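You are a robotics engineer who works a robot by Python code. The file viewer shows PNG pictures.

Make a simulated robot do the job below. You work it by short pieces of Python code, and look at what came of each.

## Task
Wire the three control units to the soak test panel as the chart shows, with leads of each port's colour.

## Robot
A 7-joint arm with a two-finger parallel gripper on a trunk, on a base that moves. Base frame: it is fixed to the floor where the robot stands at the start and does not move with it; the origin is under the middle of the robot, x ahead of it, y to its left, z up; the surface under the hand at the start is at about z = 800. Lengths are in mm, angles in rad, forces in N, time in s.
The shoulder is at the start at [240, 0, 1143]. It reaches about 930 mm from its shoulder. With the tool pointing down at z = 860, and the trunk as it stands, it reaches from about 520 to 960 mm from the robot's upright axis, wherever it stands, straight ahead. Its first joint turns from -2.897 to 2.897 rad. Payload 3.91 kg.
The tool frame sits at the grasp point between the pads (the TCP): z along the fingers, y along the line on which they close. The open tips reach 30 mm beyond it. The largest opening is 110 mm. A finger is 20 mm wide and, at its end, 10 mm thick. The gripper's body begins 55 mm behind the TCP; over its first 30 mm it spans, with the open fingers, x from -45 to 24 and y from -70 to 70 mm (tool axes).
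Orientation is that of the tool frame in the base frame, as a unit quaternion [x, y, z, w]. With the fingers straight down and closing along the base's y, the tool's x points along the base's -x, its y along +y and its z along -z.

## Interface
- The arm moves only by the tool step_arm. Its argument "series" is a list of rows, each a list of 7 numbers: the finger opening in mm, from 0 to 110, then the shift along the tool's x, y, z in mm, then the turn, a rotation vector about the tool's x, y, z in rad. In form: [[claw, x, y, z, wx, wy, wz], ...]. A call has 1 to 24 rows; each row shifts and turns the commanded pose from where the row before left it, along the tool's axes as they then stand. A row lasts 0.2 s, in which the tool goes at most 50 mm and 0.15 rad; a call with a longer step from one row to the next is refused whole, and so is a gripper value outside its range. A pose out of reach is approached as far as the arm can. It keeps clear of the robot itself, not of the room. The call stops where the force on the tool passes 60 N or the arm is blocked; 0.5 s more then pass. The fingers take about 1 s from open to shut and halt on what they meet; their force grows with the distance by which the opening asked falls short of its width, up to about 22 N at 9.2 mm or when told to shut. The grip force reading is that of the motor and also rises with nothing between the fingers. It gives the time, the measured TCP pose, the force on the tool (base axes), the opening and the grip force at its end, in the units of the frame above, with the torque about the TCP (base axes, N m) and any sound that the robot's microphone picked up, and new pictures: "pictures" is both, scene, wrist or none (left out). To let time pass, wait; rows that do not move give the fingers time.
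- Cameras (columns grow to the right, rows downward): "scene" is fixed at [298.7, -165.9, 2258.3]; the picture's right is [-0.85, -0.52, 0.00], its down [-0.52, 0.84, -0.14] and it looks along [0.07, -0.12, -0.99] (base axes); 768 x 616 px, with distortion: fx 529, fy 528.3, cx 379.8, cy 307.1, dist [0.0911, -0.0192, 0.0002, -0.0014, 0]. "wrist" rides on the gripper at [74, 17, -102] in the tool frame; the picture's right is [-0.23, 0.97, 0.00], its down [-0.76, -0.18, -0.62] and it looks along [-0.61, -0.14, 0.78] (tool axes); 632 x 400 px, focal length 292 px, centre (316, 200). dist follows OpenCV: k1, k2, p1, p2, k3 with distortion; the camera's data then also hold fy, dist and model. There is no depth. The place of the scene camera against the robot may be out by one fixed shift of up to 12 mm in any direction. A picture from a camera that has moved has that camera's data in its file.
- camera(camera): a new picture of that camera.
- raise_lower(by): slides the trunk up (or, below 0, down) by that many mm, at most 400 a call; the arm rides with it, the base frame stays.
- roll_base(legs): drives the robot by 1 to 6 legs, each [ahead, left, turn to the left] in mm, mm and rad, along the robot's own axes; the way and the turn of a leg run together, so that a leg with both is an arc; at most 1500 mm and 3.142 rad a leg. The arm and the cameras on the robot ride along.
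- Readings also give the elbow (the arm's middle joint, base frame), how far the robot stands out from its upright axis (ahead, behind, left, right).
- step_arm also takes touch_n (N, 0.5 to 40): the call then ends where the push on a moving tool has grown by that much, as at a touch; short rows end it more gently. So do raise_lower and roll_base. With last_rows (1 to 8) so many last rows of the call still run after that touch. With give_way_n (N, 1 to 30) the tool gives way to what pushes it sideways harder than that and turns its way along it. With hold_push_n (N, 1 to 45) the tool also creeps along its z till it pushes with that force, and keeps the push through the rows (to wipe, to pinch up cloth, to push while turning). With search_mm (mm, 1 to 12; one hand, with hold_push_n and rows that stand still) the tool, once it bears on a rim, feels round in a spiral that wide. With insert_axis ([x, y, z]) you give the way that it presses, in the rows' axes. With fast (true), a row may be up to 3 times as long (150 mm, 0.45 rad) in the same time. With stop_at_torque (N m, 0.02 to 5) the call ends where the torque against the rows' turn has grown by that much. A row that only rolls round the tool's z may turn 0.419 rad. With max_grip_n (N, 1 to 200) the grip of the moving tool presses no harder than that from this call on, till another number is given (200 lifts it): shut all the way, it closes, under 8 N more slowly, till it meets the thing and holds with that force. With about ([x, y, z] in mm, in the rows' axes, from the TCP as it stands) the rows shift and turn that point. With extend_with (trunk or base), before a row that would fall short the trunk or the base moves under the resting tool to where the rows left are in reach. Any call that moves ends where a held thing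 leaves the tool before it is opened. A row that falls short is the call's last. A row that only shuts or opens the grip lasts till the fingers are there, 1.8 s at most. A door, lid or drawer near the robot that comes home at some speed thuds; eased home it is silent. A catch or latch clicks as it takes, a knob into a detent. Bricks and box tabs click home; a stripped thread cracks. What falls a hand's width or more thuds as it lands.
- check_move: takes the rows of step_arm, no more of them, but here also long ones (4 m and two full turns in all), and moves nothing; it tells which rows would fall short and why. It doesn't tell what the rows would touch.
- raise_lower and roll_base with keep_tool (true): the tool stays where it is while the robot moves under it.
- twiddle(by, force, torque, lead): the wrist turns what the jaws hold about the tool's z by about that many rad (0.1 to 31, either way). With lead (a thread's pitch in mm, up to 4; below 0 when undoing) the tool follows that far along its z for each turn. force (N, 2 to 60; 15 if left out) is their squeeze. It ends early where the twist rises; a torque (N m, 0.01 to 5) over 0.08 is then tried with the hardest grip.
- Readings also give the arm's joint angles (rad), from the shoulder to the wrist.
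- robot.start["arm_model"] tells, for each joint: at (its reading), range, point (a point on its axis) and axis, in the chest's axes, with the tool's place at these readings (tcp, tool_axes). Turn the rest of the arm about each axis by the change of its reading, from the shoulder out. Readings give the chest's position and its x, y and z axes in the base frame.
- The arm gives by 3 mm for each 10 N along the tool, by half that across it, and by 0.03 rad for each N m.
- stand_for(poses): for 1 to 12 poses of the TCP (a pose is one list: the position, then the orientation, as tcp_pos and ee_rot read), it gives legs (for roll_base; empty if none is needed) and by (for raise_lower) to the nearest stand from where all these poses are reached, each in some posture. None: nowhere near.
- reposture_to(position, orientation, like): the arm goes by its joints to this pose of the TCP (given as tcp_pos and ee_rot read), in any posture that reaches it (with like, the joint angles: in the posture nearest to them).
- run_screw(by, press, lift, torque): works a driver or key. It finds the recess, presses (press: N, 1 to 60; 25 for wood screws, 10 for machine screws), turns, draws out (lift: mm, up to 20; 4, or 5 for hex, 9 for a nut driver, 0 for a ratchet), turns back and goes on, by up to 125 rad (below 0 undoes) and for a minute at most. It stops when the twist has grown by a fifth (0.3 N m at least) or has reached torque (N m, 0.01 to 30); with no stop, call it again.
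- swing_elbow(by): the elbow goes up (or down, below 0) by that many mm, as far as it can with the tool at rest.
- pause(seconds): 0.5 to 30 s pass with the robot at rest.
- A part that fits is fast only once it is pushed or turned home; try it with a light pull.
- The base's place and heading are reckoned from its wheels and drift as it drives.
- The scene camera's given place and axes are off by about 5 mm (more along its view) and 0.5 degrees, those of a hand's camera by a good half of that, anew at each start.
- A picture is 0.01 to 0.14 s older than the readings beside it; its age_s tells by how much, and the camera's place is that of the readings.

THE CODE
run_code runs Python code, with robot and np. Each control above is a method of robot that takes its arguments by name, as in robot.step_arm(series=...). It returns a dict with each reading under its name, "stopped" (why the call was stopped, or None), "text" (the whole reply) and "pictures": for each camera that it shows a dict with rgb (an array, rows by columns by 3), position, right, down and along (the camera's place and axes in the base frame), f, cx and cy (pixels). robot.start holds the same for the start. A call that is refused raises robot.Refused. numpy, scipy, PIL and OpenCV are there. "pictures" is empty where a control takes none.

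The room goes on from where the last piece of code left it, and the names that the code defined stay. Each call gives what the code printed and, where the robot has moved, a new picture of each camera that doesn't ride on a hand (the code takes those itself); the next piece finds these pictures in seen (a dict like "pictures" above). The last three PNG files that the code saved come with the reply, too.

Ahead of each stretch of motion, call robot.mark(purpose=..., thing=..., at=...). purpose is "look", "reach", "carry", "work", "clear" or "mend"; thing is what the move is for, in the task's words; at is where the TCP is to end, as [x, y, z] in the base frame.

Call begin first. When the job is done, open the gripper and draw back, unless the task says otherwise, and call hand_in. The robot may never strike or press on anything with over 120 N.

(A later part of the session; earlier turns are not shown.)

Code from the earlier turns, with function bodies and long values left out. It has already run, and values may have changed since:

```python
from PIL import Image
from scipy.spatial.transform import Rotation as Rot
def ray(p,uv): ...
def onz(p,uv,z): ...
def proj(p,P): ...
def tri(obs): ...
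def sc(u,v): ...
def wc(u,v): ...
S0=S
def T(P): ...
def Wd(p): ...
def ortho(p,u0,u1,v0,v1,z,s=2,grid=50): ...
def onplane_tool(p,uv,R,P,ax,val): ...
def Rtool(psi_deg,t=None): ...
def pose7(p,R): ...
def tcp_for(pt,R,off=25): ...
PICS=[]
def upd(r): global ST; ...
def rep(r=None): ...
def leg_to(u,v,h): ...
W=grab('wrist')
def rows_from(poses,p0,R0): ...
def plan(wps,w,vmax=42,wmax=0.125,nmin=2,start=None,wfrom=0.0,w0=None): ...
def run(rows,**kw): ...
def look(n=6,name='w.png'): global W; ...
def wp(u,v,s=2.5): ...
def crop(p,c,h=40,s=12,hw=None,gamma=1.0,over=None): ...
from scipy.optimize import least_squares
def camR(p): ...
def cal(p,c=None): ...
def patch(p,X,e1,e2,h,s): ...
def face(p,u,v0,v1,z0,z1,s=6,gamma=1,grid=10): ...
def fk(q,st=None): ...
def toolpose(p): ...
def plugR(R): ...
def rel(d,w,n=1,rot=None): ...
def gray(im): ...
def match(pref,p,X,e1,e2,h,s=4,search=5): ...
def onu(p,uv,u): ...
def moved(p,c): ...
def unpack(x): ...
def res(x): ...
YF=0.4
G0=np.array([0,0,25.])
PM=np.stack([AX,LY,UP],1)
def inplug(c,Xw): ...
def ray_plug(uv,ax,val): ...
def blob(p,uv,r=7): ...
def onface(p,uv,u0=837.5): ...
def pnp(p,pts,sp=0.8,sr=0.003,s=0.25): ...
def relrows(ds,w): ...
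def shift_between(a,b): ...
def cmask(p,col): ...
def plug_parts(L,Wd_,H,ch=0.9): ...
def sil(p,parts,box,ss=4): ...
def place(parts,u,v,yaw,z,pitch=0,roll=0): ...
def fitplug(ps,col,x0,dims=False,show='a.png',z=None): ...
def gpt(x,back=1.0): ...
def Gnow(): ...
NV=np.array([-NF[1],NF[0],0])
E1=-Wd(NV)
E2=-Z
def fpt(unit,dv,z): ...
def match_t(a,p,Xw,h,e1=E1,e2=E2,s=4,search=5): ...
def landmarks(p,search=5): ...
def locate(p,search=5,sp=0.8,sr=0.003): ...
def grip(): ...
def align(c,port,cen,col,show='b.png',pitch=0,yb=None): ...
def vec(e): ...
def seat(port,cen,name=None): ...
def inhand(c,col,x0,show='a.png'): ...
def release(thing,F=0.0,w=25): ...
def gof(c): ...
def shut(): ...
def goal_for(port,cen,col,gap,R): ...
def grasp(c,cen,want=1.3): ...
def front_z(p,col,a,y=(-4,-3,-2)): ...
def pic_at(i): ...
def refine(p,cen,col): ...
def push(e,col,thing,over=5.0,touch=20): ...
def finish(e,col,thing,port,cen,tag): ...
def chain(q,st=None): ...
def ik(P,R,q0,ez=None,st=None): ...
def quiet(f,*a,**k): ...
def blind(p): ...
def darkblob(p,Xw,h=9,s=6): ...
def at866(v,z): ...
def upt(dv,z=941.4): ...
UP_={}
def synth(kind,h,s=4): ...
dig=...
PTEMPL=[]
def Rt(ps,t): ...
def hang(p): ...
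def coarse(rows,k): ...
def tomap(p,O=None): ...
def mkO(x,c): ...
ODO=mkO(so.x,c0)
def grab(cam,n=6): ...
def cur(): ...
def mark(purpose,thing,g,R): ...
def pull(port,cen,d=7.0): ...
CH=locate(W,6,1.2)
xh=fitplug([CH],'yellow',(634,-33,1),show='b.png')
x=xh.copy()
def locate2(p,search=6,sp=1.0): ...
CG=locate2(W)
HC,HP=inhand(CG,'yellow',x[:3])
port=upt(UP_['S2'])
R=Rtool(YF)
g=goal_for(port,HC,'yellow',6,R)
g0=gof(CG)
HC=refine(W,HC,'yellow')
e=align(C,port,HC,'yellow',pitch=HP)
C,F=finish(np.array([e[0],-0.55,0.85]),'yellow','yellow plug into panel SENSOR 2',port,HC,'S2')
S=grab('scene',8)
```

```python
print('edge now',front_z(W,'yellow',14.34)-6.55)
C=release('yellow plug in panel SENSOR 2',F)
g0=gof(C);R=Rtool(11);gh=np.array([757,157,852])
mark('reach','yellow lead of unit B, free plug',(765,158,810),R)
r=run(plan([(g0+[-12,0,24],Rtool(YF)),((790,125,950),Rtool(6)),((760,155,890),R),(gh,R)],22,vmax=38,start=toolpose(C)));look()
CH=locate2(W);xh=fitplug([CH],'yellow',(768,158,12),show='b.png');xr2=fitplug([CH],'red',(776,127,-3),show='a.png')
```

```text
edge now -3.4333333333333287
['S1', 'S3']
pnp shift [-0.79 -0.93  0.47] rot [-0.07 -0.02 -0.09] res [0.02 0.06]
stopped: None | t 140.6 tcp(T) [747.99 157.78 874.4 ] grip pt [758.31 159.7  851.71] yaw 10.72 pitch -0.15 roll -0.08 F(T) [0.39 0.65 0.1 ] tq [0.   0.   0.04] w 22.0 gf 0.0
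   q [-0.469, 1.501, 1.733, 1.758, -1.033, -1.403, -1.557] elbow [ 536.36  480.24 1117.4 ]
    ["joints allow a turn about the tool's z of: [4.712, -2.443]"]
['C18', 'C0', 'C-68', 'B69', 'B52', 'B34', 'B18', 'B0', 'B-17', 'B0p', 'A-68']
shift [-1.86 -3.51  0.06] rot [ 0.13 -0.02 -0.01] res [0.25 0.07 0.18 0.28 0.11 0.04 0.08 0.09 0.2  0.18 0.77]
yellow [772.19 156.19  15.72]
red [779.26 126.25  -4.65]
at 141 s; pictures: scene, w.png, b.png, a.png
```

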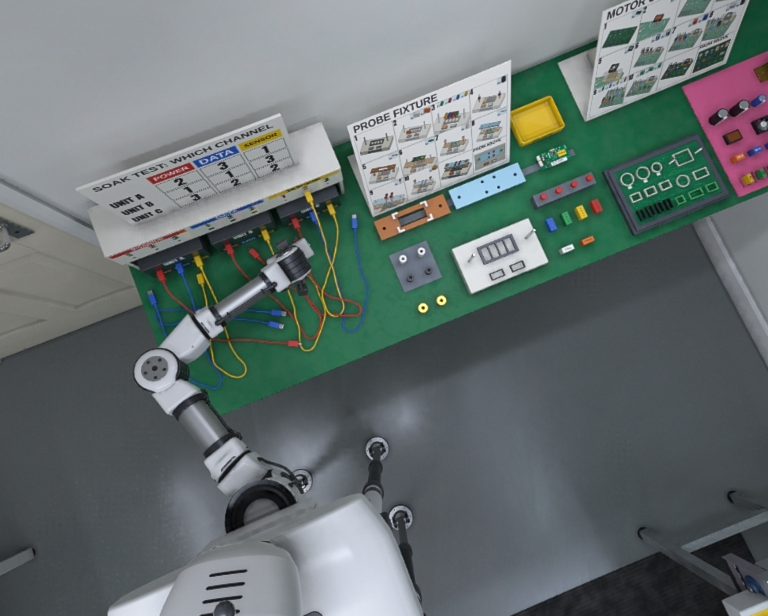

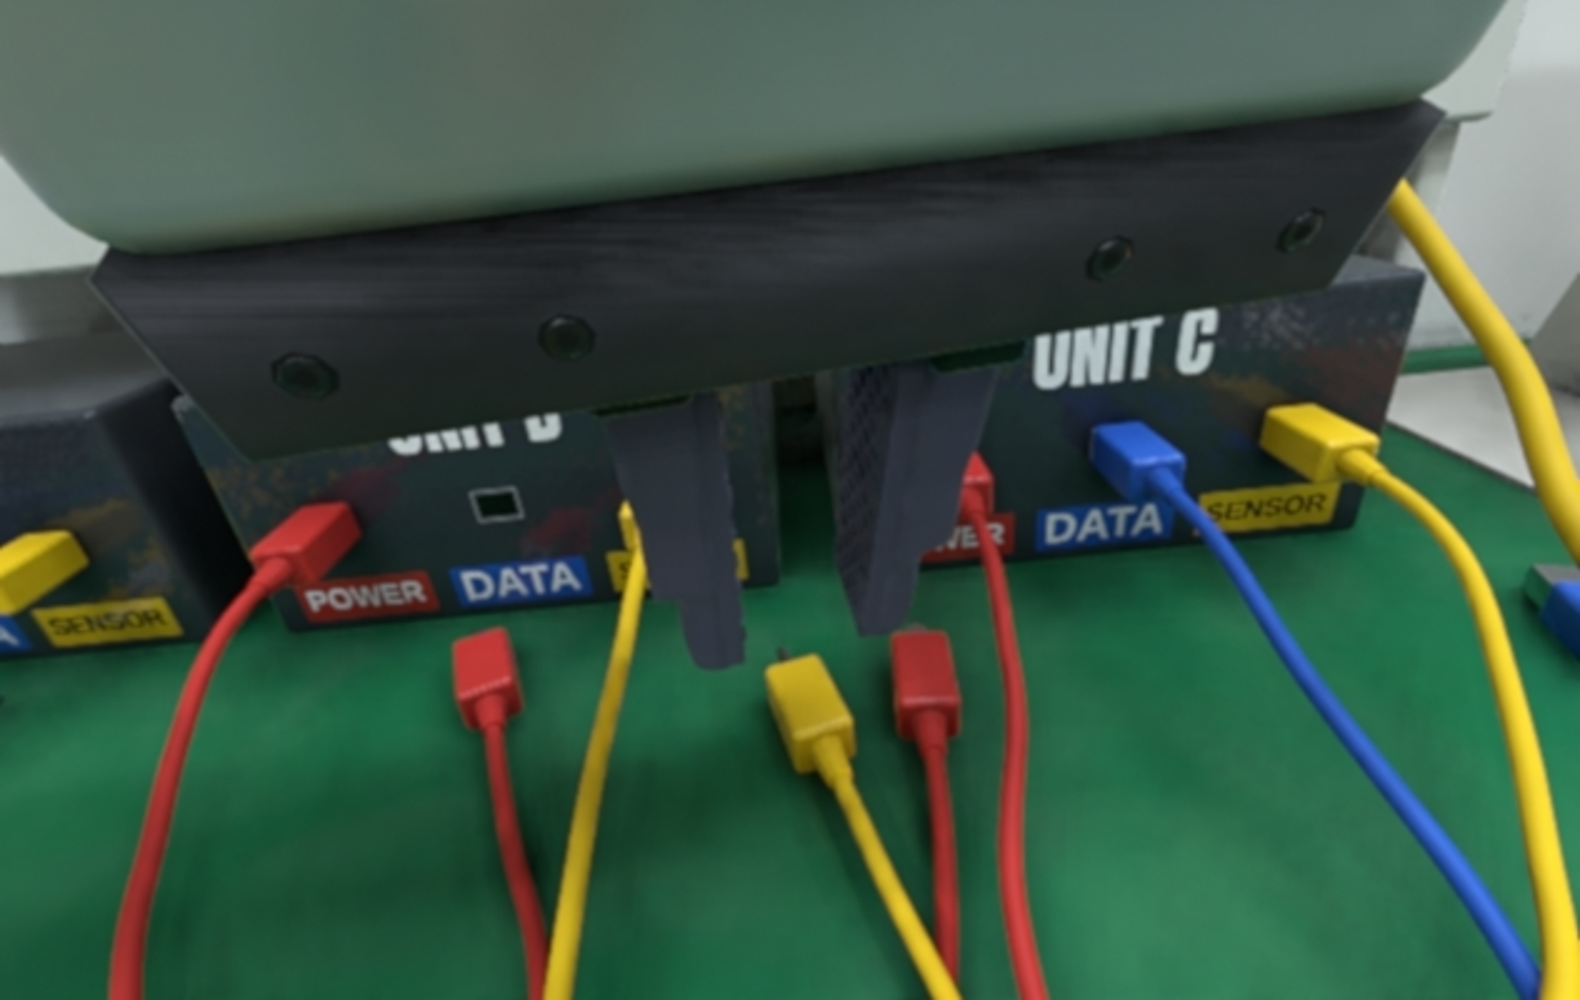

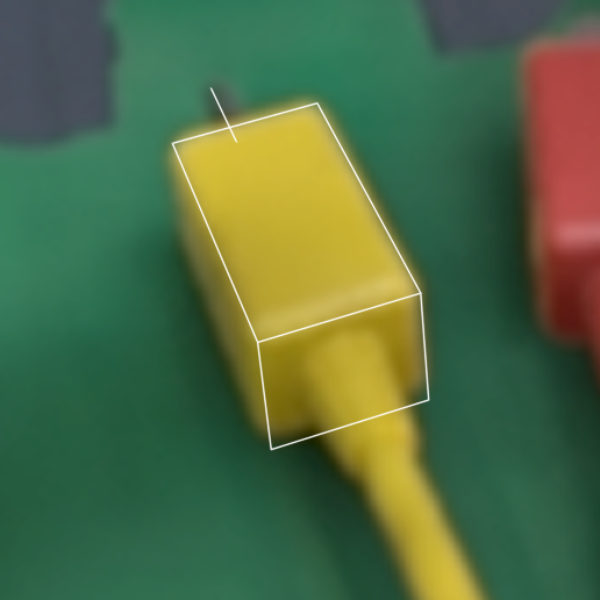

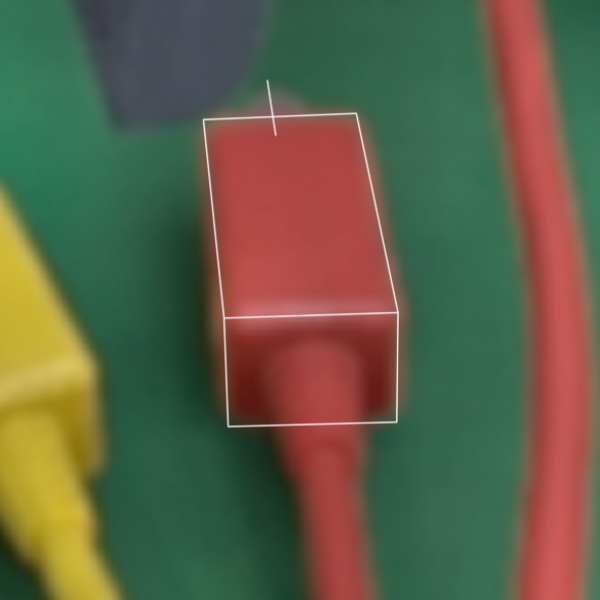

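```python
x=xh.copy();x[2]=14.5;g=gpt(x,1.0)+[-0.2,0.7,0];R=Rtool(x[2])
mark('reach','yellow lead of unit B, free plug',g,R)
r=run(plan([(g+[-1,0,17],R),(g,R)],19,vmax=20,start=toolpose(CH)));look()
CG=locate2(W,sp=2);HC,HP=inhand(CG,'yellow',x[:3])
```

```text
stopped: None | t 141.9 tcp(T) [762.16 156.13 831.7 ] grip pt [772.29 158.79 809.  ] yaw 14.58 pitch -0.23 roll 0.05 F(T) [ 0.34 -0.99 -0.1 ] tq [0.01 0.01 0.  ] w 18.9 gf 0.0
   q [-0.428, 1.445, 1.78, 1.656, -0.983, -1.368, -1.602] elbow [ 535.11  463.89 1093.6 ]
    ["joints allow a turn about the tool's z of: [4.712, -2.269]"]
['C18', 'C0', 'C-17', 'C-68', 'B69', 'B52', 'B34', 'B18', 'B0']
shift [-1.91 -1.84  0.07] rot [ 0.08 -0.02  0.04] res [0.26 0.14 0.1  0.17 0.13 0.02 0.08 0.01 0.22]
yellow [771.96 156.36  17.02]
G [770.4  157.16 809.2 ] in hand centre [ 1.72 -1.17 -3.24] yaw 2.39 pitch 0.19
at 142 s; pictures: scene, w.png, a.png
```

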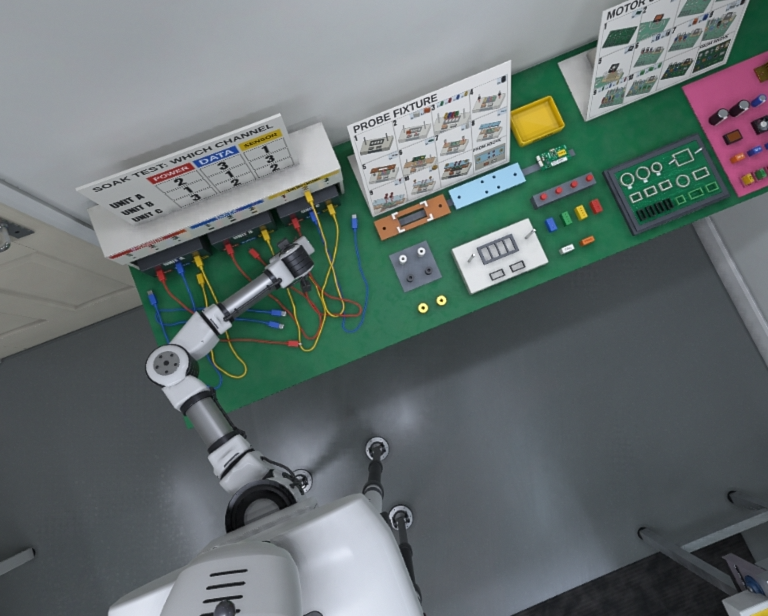

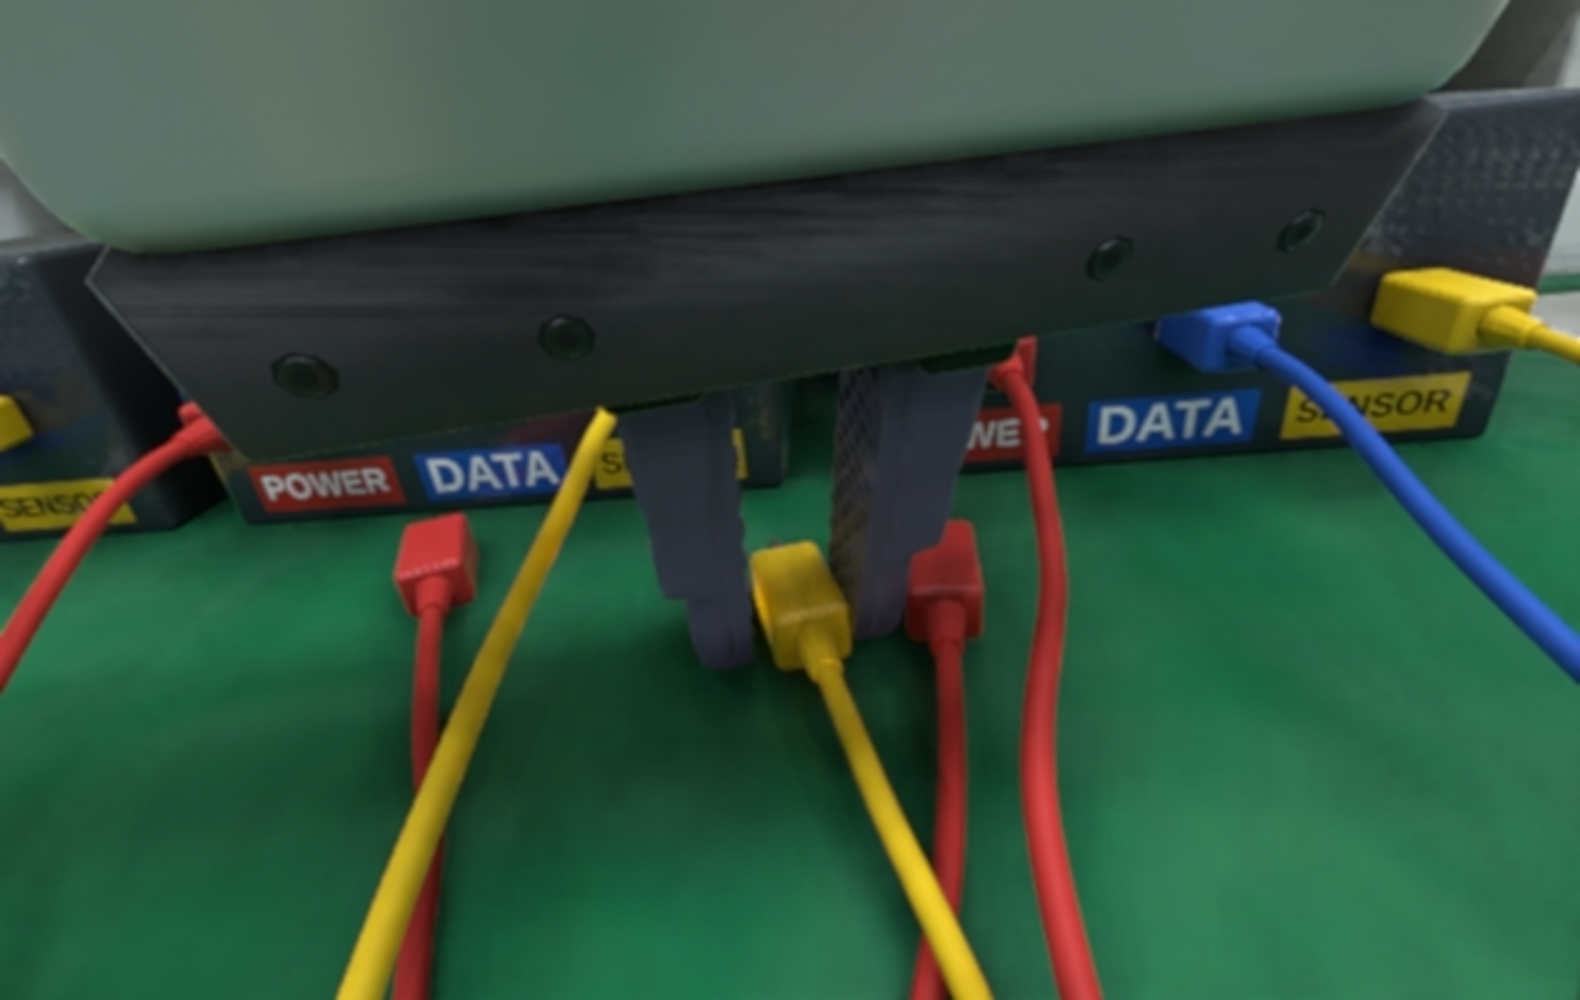

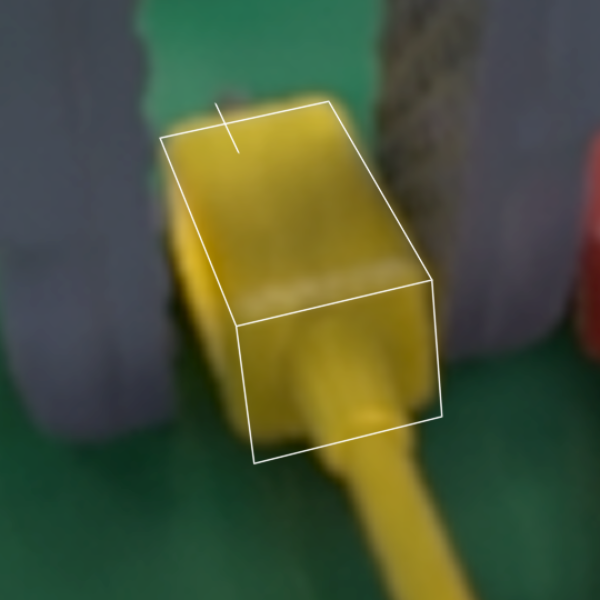

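```python
ODO[1]=ODO[1]+Wd((-1.5,-1.2,0))
shut();HC=HC+[0.35,0,0]
ZU=940.9
port=upt(UP_['S3'],ZU);R=Rtool(YF)
g=goal_for(port,HC,'yellow',5,R);print(g)
mark('carry','yellow lead of unit B to panel SENSOR 3',g,R)
g0=gof(CG)
r=run(plan([(g0+[-6,-2,50],Rtool(12)),((748,105,935),Rtool(4)),((772,20,962),Rtool(-3)),(g+[-20,0,1],R),(g,R)],0,vmax=38,start=toolpose(CG)));look()
dig[1]=None
C=locate(W,6,1.2);HC=refine(W,HC,'yellow');e=align(C,port,HC,'yellow',pitch=HP)
```

```text
width 14.3 grip 22.2 F [-0.41  0.57  0.  ]
[823.89  -9.65 944.14]
stopped: None | t 145.1 tcp(T) [814.57 -10.63 969.76] grip pt [825.16 -10.5  947.11] yaw 0.51 pitch 0.06 roll 0.09 F(T) [ 0.12 -0.16 -0.4 ] tq [0.02 0.   0.  ] w 14.3 gf 22.4
   q [-0.003, 1.597, 1.58, 1.178, -1.189, -1.414, -1.215] elbow [ 557.53  317.38 1156.  ]
    ["joints allow a turn about the tool's z of: [4.189, -2.618]"]
['S1', 'S2n']
pnp shift [ 0.05  0.94 -0.09] rot [ 0.14 -0.01  0.01] res [0.13 0.13]
height from edge -3.53, from bench -3.24
G [825.23  -9.34 947.01] to go (in, left, up): [ 3.66 -0.37 -2.7 ]
at 145 s; pictures: scene, w.png, b.png
```

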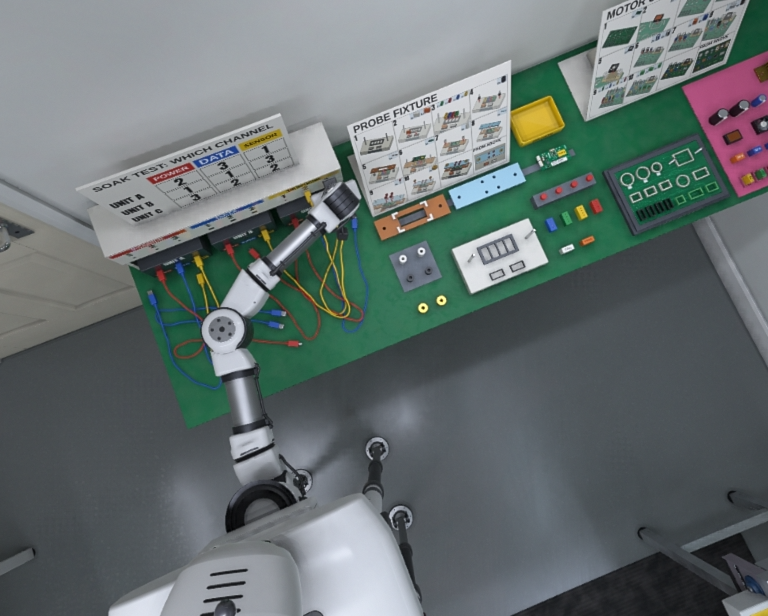

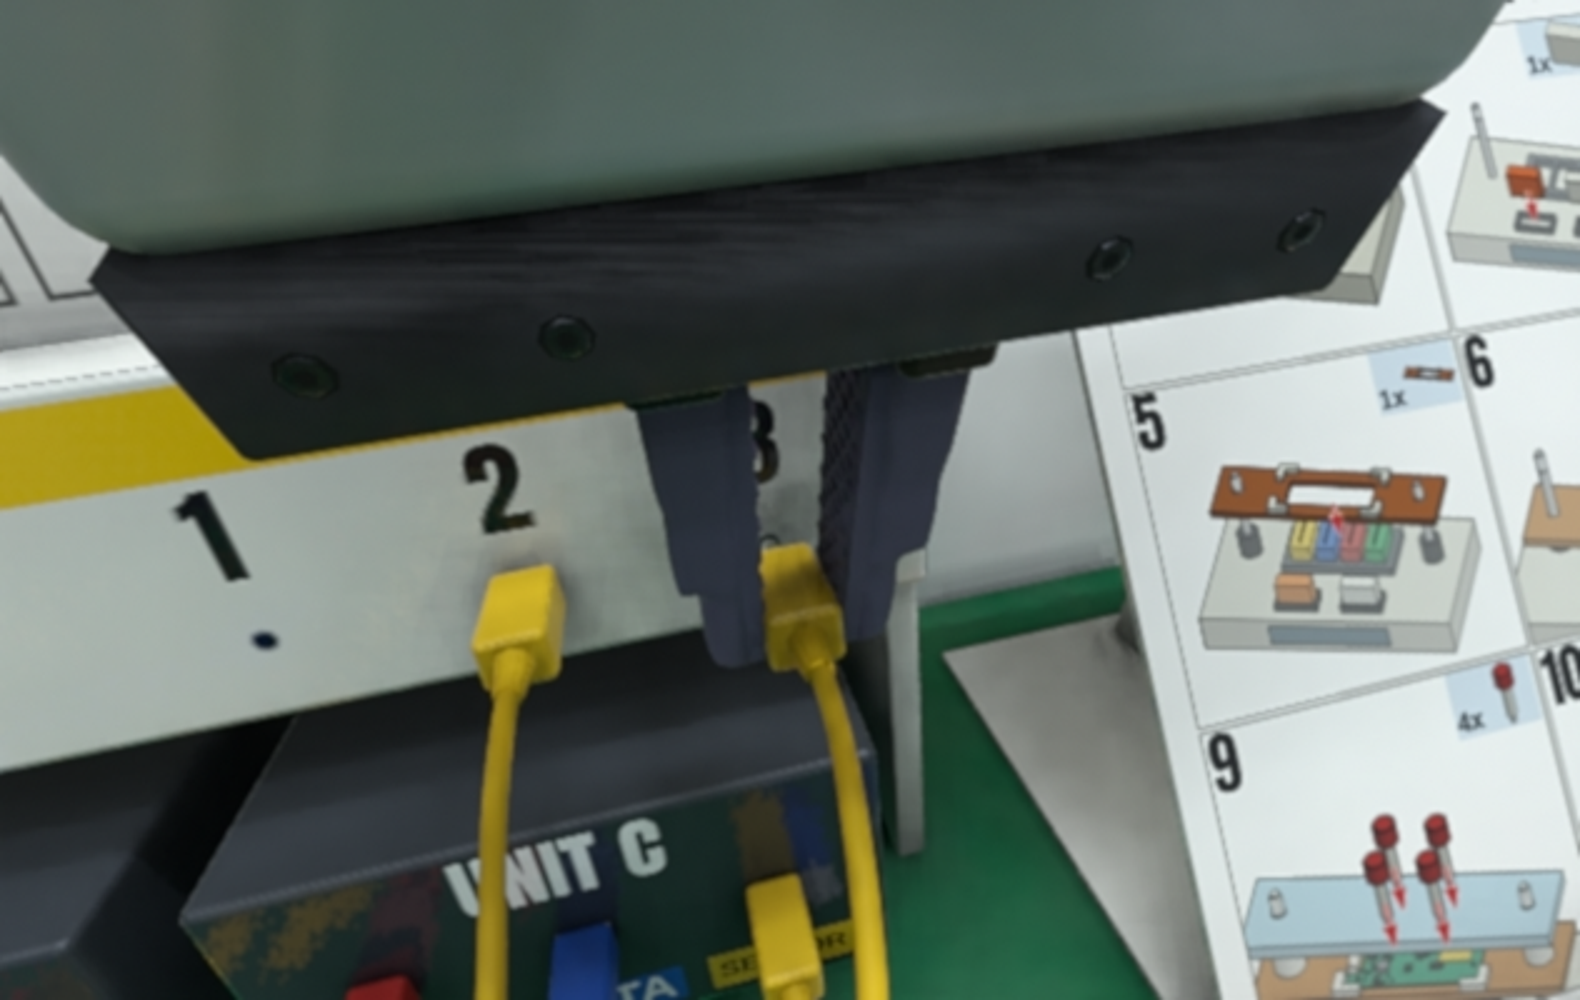

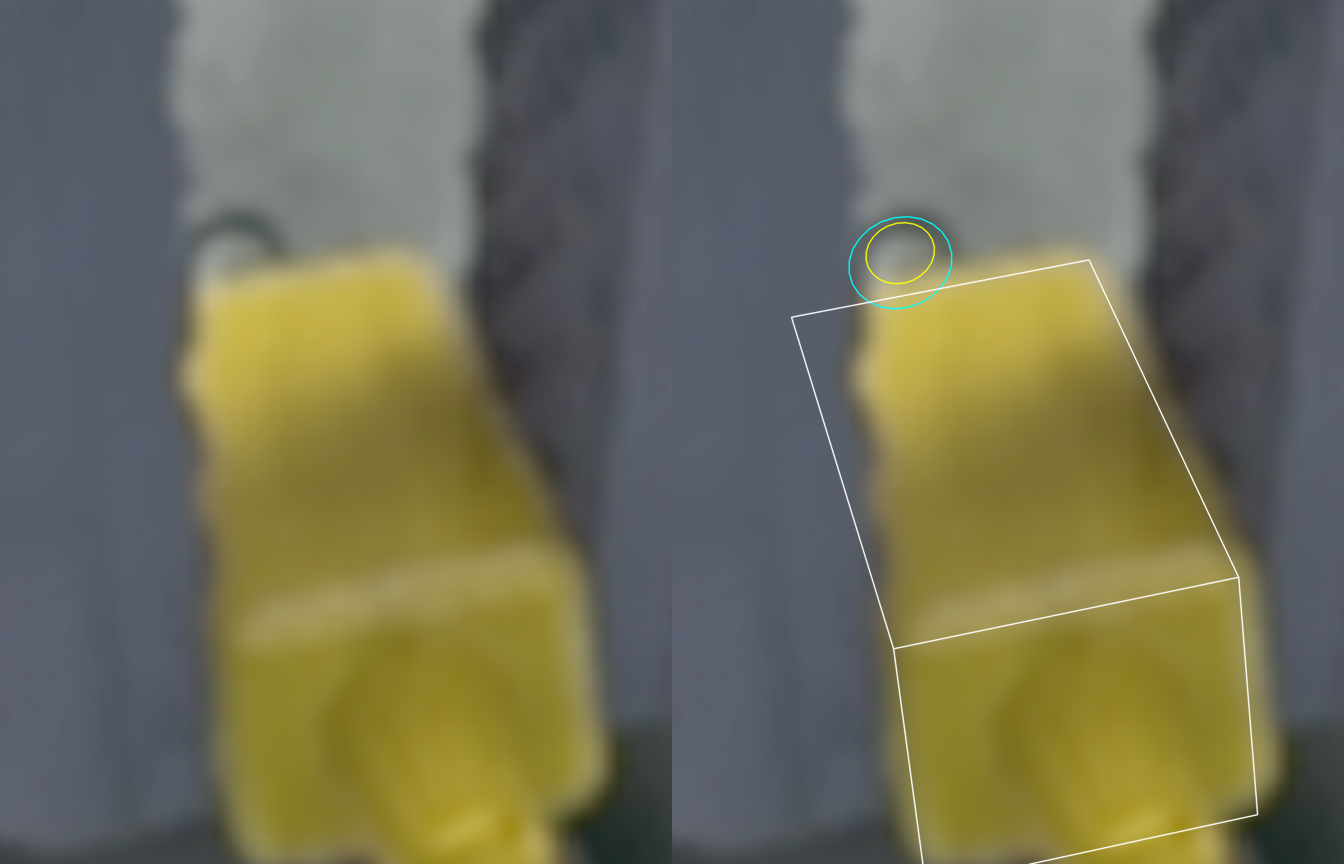

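```python
HP2=-1.8;HC2=HC+[0,0,0.4]
e=align(C,port,HC2,'yellow',pitch=HP2,show=None)
P,Rr=toolpose(C);tip=P+Rr@(G0+PM@np.array([HC2[0]+27,0,HC2[2]-0.85]))
Rn=Rot.from_rotvec(-Wd(NV)*np.radians(1.5)).as_matrix()@Rr
Pn=tip+Wd(vec([1.0,e[1]-0.15,e[2]]))-Rn@(Rr.T@(tip-P))
r=run(rows_from([(Pn,Rn,0)],P,Rr));look(name=None);C=locate(W,6,1.2);e=align(C,port,HC2,'yellow',pitch=HP2)
if np.hypot(e[1],e[2])<1.0:
    C,F=finish(e+[0,-0.15,0],'yellow','yellow plug into panel SENSOR 3',port,HC2,'S3')
S=grab('scene',8);Image.fromarray(ortho(S,380,900,-150,300,803,2.5)).save('c.png')
```

```text
G [825.23  -9.34 947.01] to go (in, left, up): [ 3.67 -0.37 -2.16]
stopped: None | t 145.8 tcp(T) [816.02  -9.73 964.72] grip pt [827.28  -9.6  942.4 ] yaw 0.53 pitch 1.77 roll 0.09 F(T) [-0.38 -0.15 -0.1 ] tq [-0.02 -0.01 -0.01] w 14.3 gf 22.4
   q [-0.016, 1.587, 1.6, 1.21, -1.155, -1.391, -1.25] elbow [ 560.65  319.39 1153.8 ]
    ["joints allow a turn about the tool's z of: [4.189, -2.618]"]
['S1', 'S2n']
pnp shift [-0.88  0.42  0.38] rot [0.1  0.01 0.05] res [0.09 0.08]
G [826.55  -9.05 942.57] to go (in, left, up): [ 2.24 -0.68  1.43]
at 146 s; pictures: scene, b.png, c.png
```

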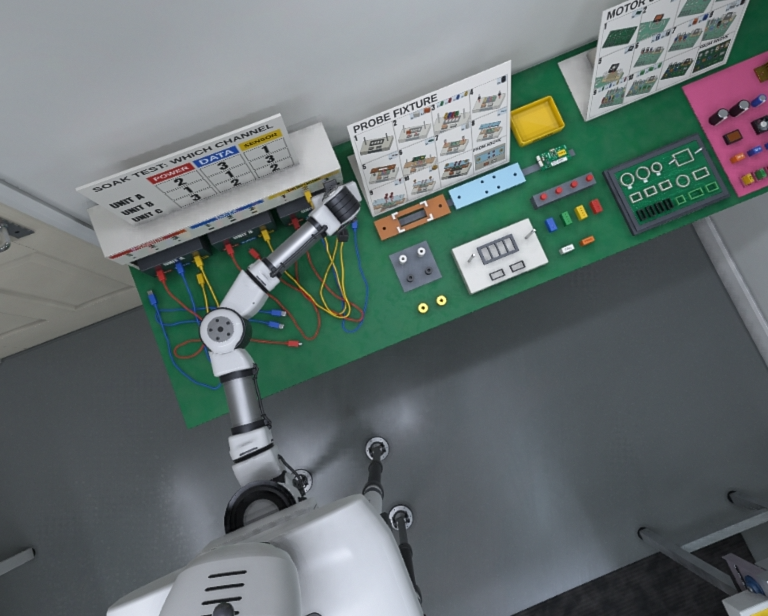

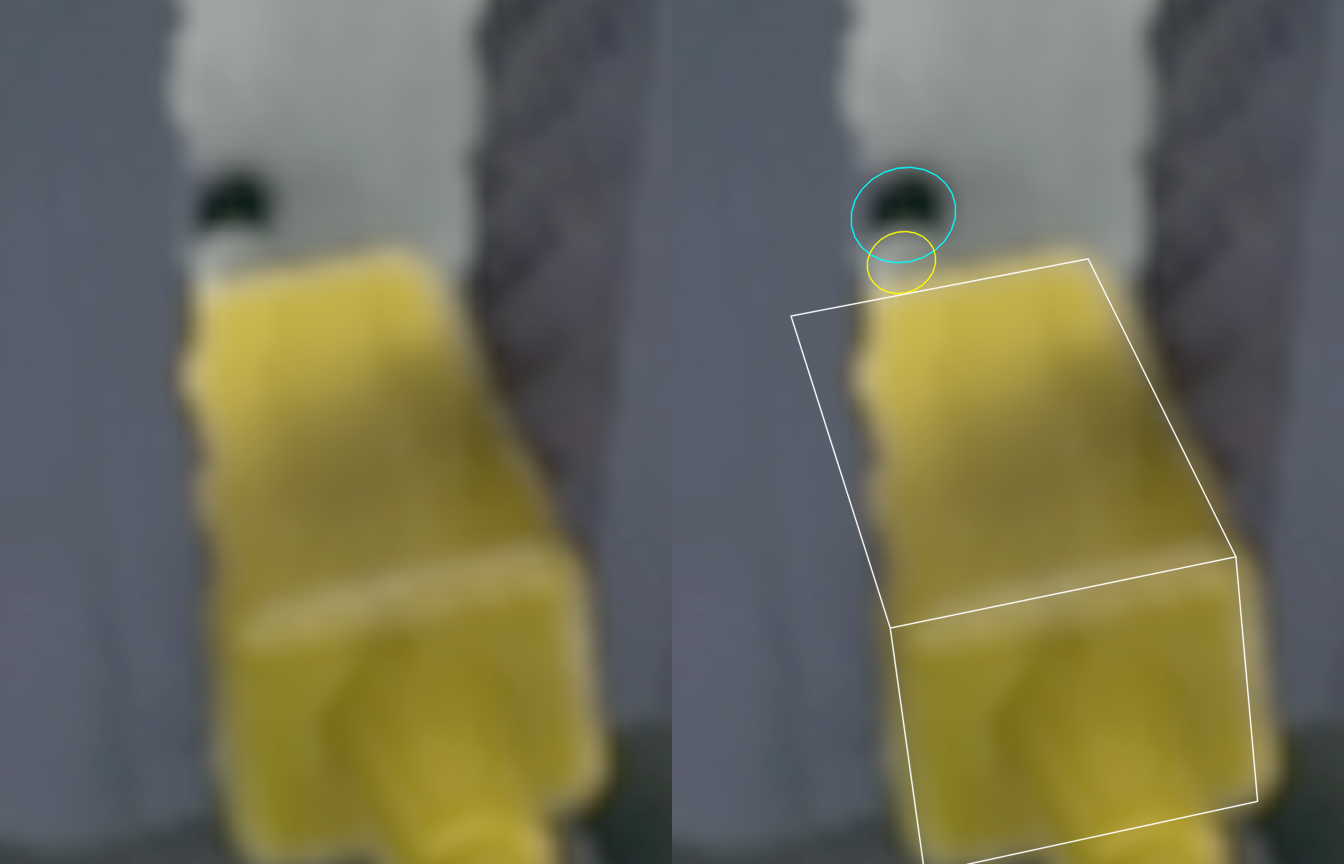

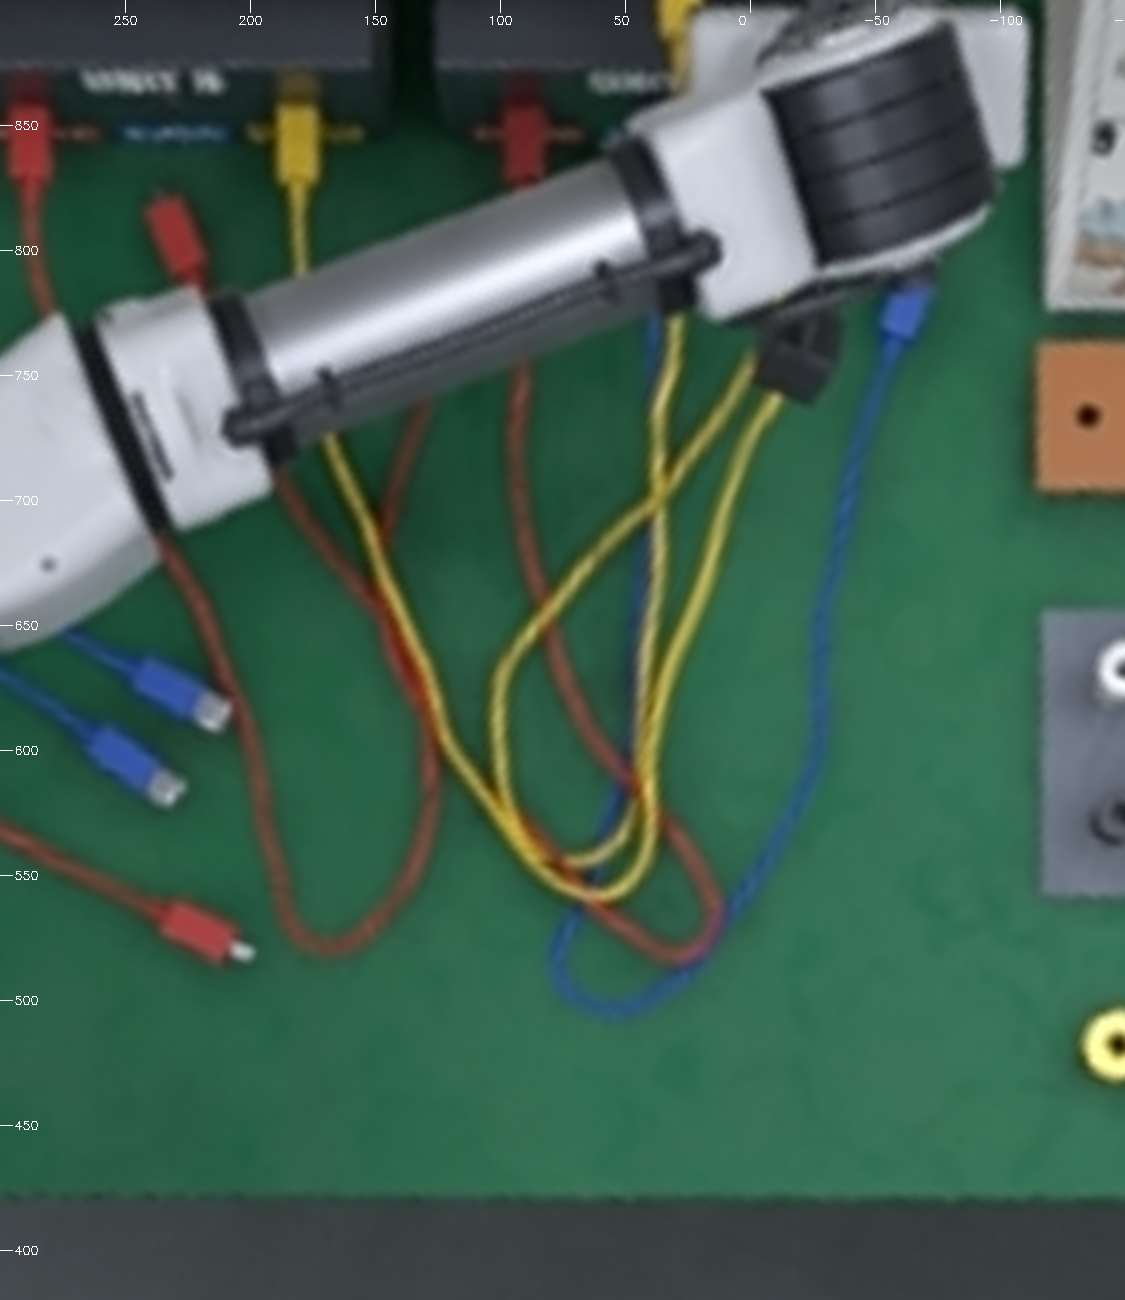

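```python
C,F=finish(np.array([2.24,-0.6,1.05]),'yellow','yellow plug into panel SENSOR 3',port,HC2,'S3')
```

```text
stopped: None | t 148.3 tcp(T) [832.12 -11.73 966.42] grip pt [843.14 -11.61 943.98] yaw 0.49 pitch 1.16 roll 0.05 F(T) [-9.54  2.6   0.7 ] tq [0.05 0.2  0.08] w 14.3 gf 21.5
   q [0.019, 1.58, 1.587, 1.108, -1.164, -1.377, -1.18] elbow [ 558.28  305.95 1154.6 ]
    ["joints allow a turn about the tool's z of: [4.189, -1.92]", 'heard: snap']
stopped: None | t 148.9 tcp(T) [832.83 -10.33 965.11] grip pt [844.21 -10.28 942.85] yaw 0.51 pitch 2.08 roll -0.13 F(T) [ 7.36 -1.46  0.9 ] tq [-0.03 -0.21 -0.08] w 14.3 gf 22.2
   q [0.009, 1.578, 1.588, 1.136, -1.145, -1.372, -1.201] elbow [ 556.44  309.18 1152.7 ]
    ["joints allow a turn about the tool's z of: [4.189, -1.92]"]
['S1', 'S2n']
pnp shift [-0.88  0.37  0.52] rot [0.17 0.02 0.11] res [0.13 0.12]
port in plug frame [14.52  0.12 -2.91]  body-to-face gap -0.54
pull force 7.3
at 149 s; pictures: scene, w.png
```

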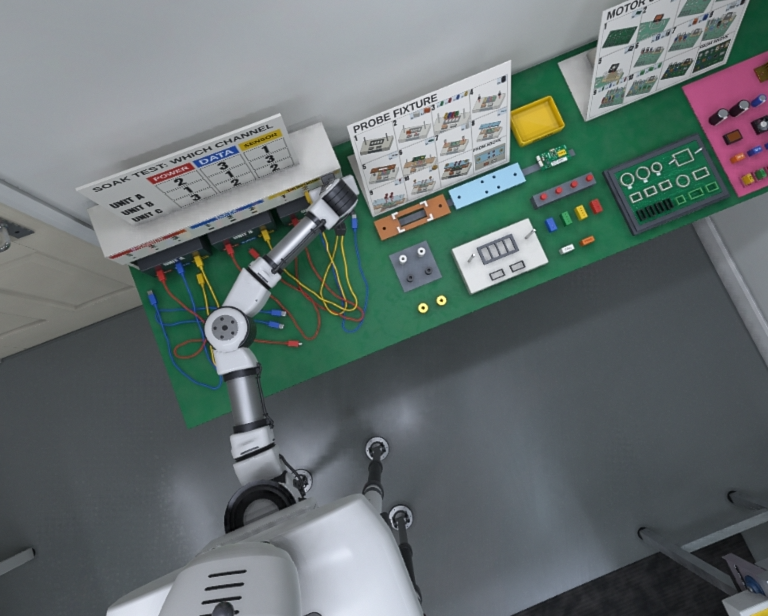

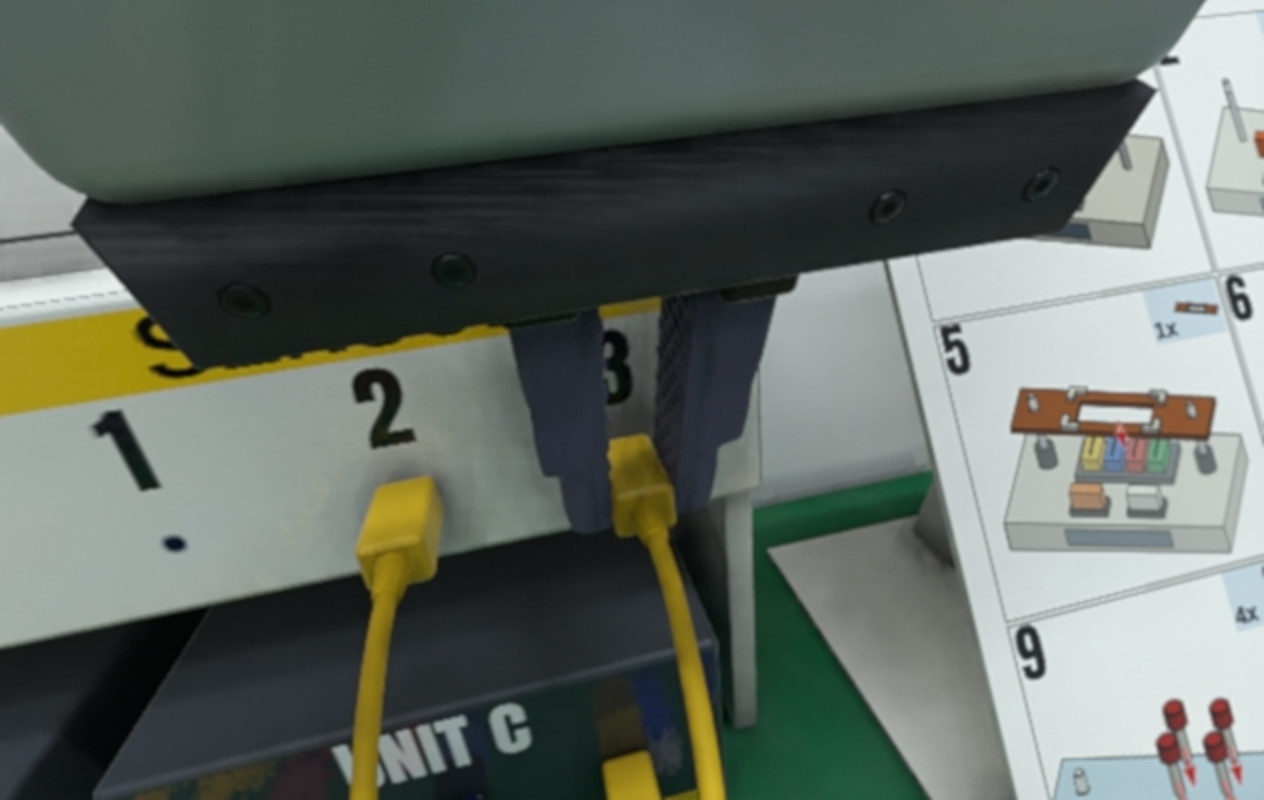

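```python
# digit templates from the well located picture before SENSOR 2
cs=[p for p,_,w in PICS if abs(gof(p)[2]-944)<4 and abs(gof(p)[1]-49)<4 and gof(p)[0]>835]
cS=quiet(locate,cs[-1],6,2.0)
dig[1]=patch(cS,upt(UP_['S1'],967),E1,E2,12,4).astype(np.float32);dig[3]=patch(cS,upt(UP_['S3'],967),E1,E2,12,4).astype(np.float32)
for k,dv in UP_.items():
    if k[1] in '13': PTEMPL.append((k+'n',upt(dv,967),12,dig[int(k[1])],0.93))
PTEMPL=[(t,Xw,h,a,(0.9 if t[-1]!='n' else th)) for t,Xw,h,a,th in PTEMPL]
C=release('yellow plug in panel SENSOR 3',F)
g0=gof(C);R=Rtool(-8);gh=np.array([762,133,858])
mark('reach','red lead of unit C, free plug',(778,127,810),R)
r=run(plan([(g0+[-12,0,24],Rtool(YF)),((800,95,965),Rtool(-3)),((770,135,905),R),(gh,R)],22,vmax=38,start=toolpose(C)));look()
CH=locate2(W,sp=1.5)
Image.fromarray(ortho(CH,700,840,60,200,811,7,10)).save('a.png')
```

```text
['S1', 'S2n']
pnp shift [-0.31  1.21  0.03] rot [ 0.19 -0.02  0.05] res [0.12 0.12]
stopped: None | t 152.3 tcp(T) [751.16 134.11 879.27] grip pt [761.53 132.61 856.57] yaw -8.01 pitch -0.23 roll -0.12 F(T) [ 0.19 -0.6  -0.1 ] tq [-0.   -0.01 -0.01] w 22.2 gf 0.1
   q [-0.492, 1.466, 1.681, 1.754, -1.042, -1.309, -1.208] elbow [ 529.1   486.84 1098.5 ]
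    ["joints allow a turn about the tool's z of: [4.363, -2.793]"]
['C52', 'C-17', 'B52', 'B34', 'B18', 'B0', 'B-17', 'B-68', 'B0p']
shift [ 1.32  0.19 -0.16] rot [-0.16  0.04  0.06] res [0.34 0.09 0.03 0.07 0.04 0.06 0.12 0.3  0.24]
at 152 s; pictures: scene, w.png, a.png
```

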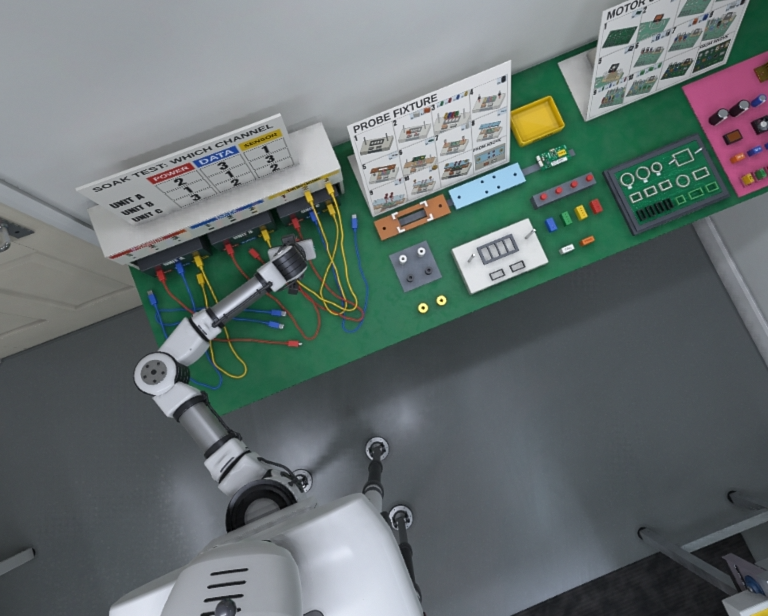

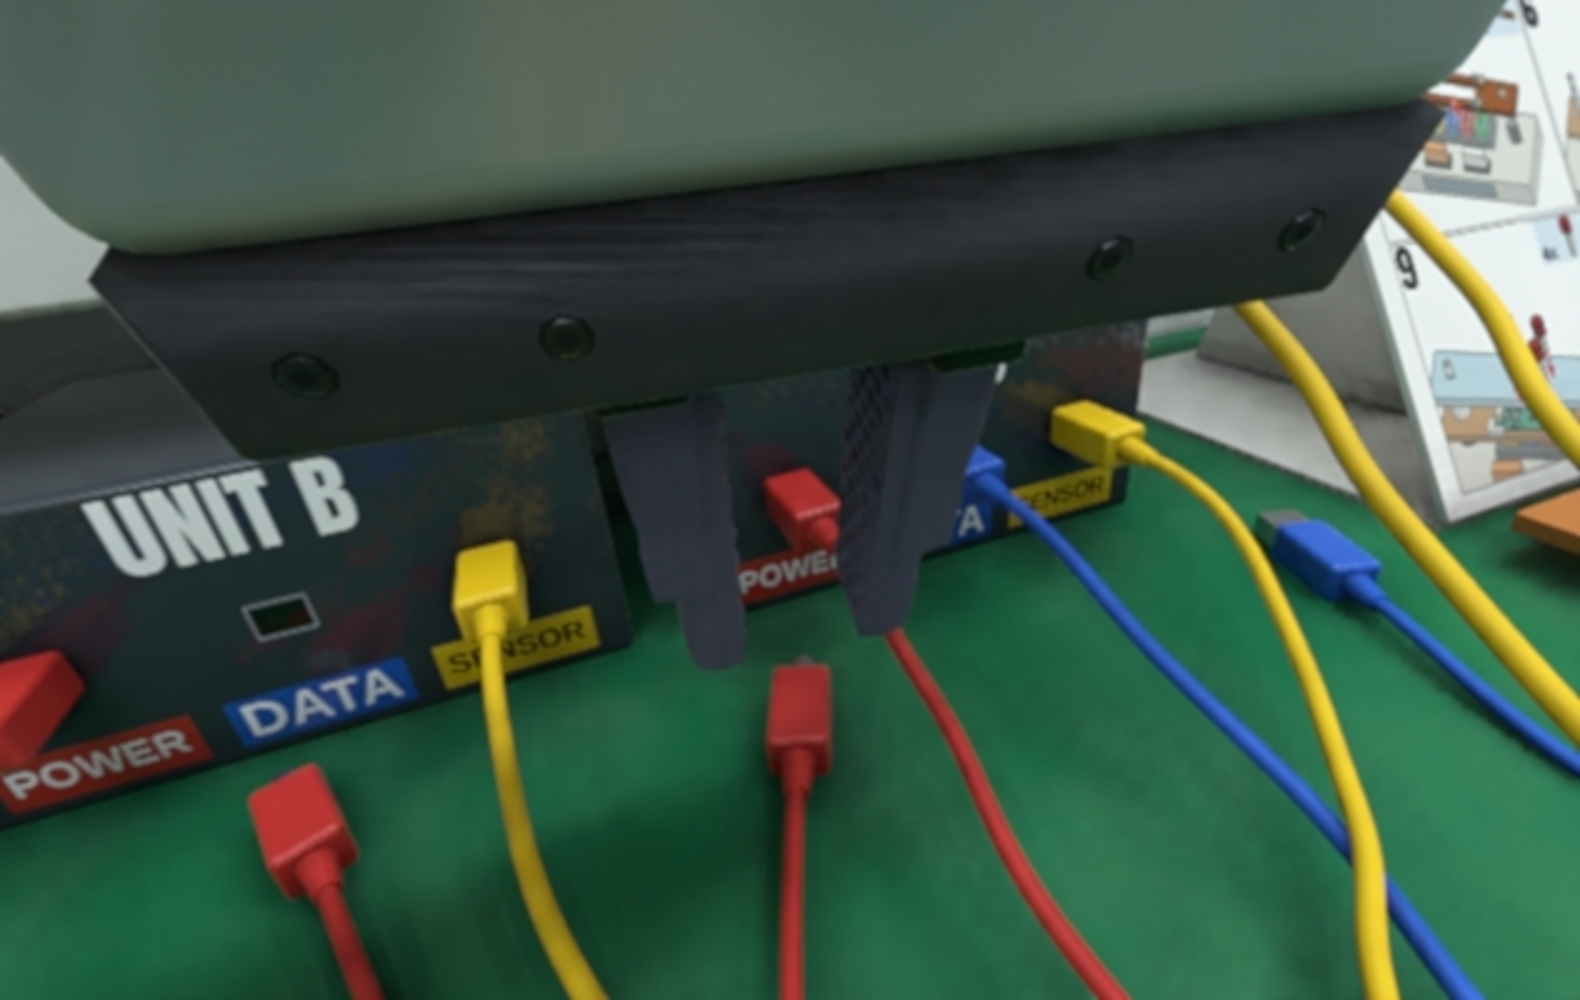

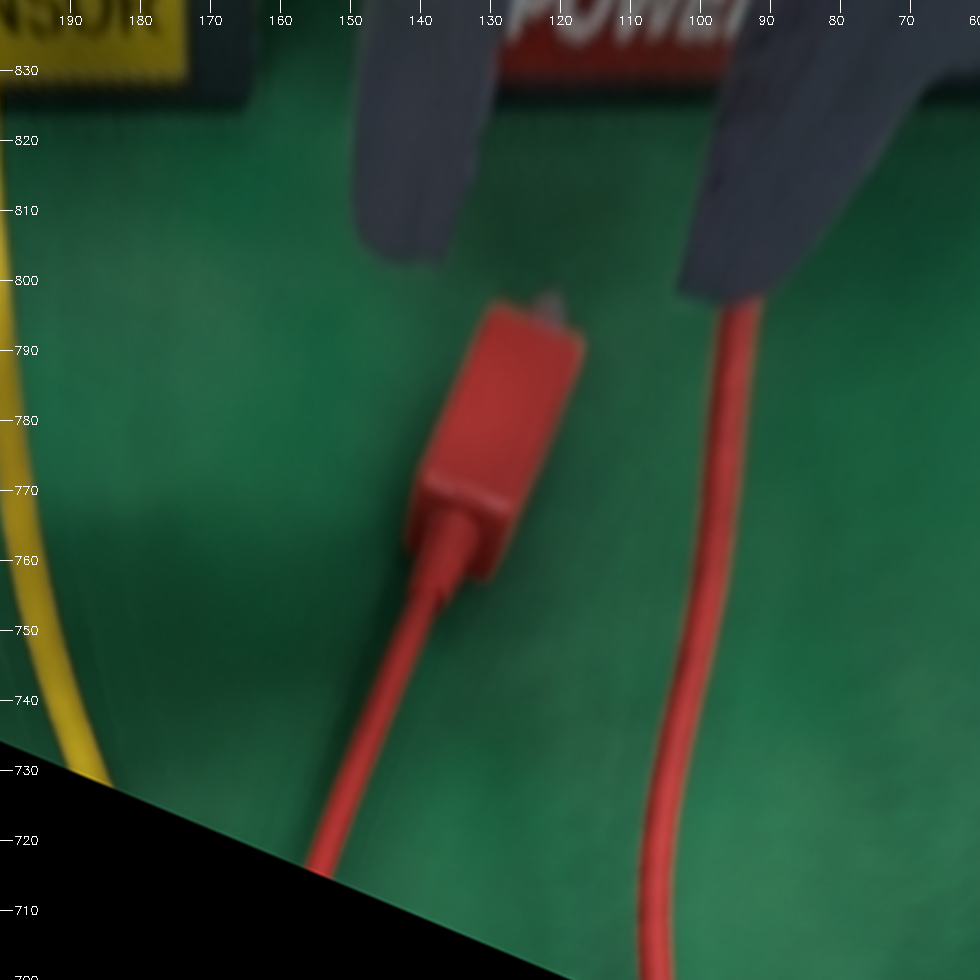

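```python
xh=fitplug([CH],'red',(781,128,-23),show='b.png')
x=xh.copy();g=gpt(x,1.2);R=Rtool(x[2]);a=np.array([np.cos(np.radians(x[2])),np.sin(np.radians(x[2])),0])
mark('reach','red lead of unit C, free plug',g,R)
r=run(plan([(g-a*21+[0,0,27],R),(g-a*9+[0,0,11],R),(g,R)],22,vmax=18,start=toolpose(CH)));look()
CG=locate2(W,sp=1.5);HC,HP=inhand(CG,'red',x[:3])
```

```text
red [781.3  128.53 -23.58]
stopped: None | t 154.2 tcp(T) [769.08 131.29 833.05] grip pt [778.71 127.1  810.36] yaw -23.54 pitch -0.16 roll 0.01 F(T) [-0.07  0.44  0.3 ] tq [-0.01  0.02  0.03] w 22.2 gf 0.0
   q [-0.506, 1.424, 1.745, 1.667, -1.072, -1.115, -0.88] elbow [ 528.01  488.51 1081.7 ]
    ["joints allow a turn about the tool's z of: [4.014, -2.793]"]
['C34', 'B-17', 'B-68']
shift [-0.69  1.67  0.1 ] rot [-0.12 -0.05  0.04] res [0.1  0.11 0.23]
red [780.3  128.31 -23.04]
G [778.14 128.67 811.7 ] in hand centre [ 2.53  0.53 -5.74] yaw 0.45 pitch 0.07
at 154 s; pictures: scene, b.png, w.png, a.png
```

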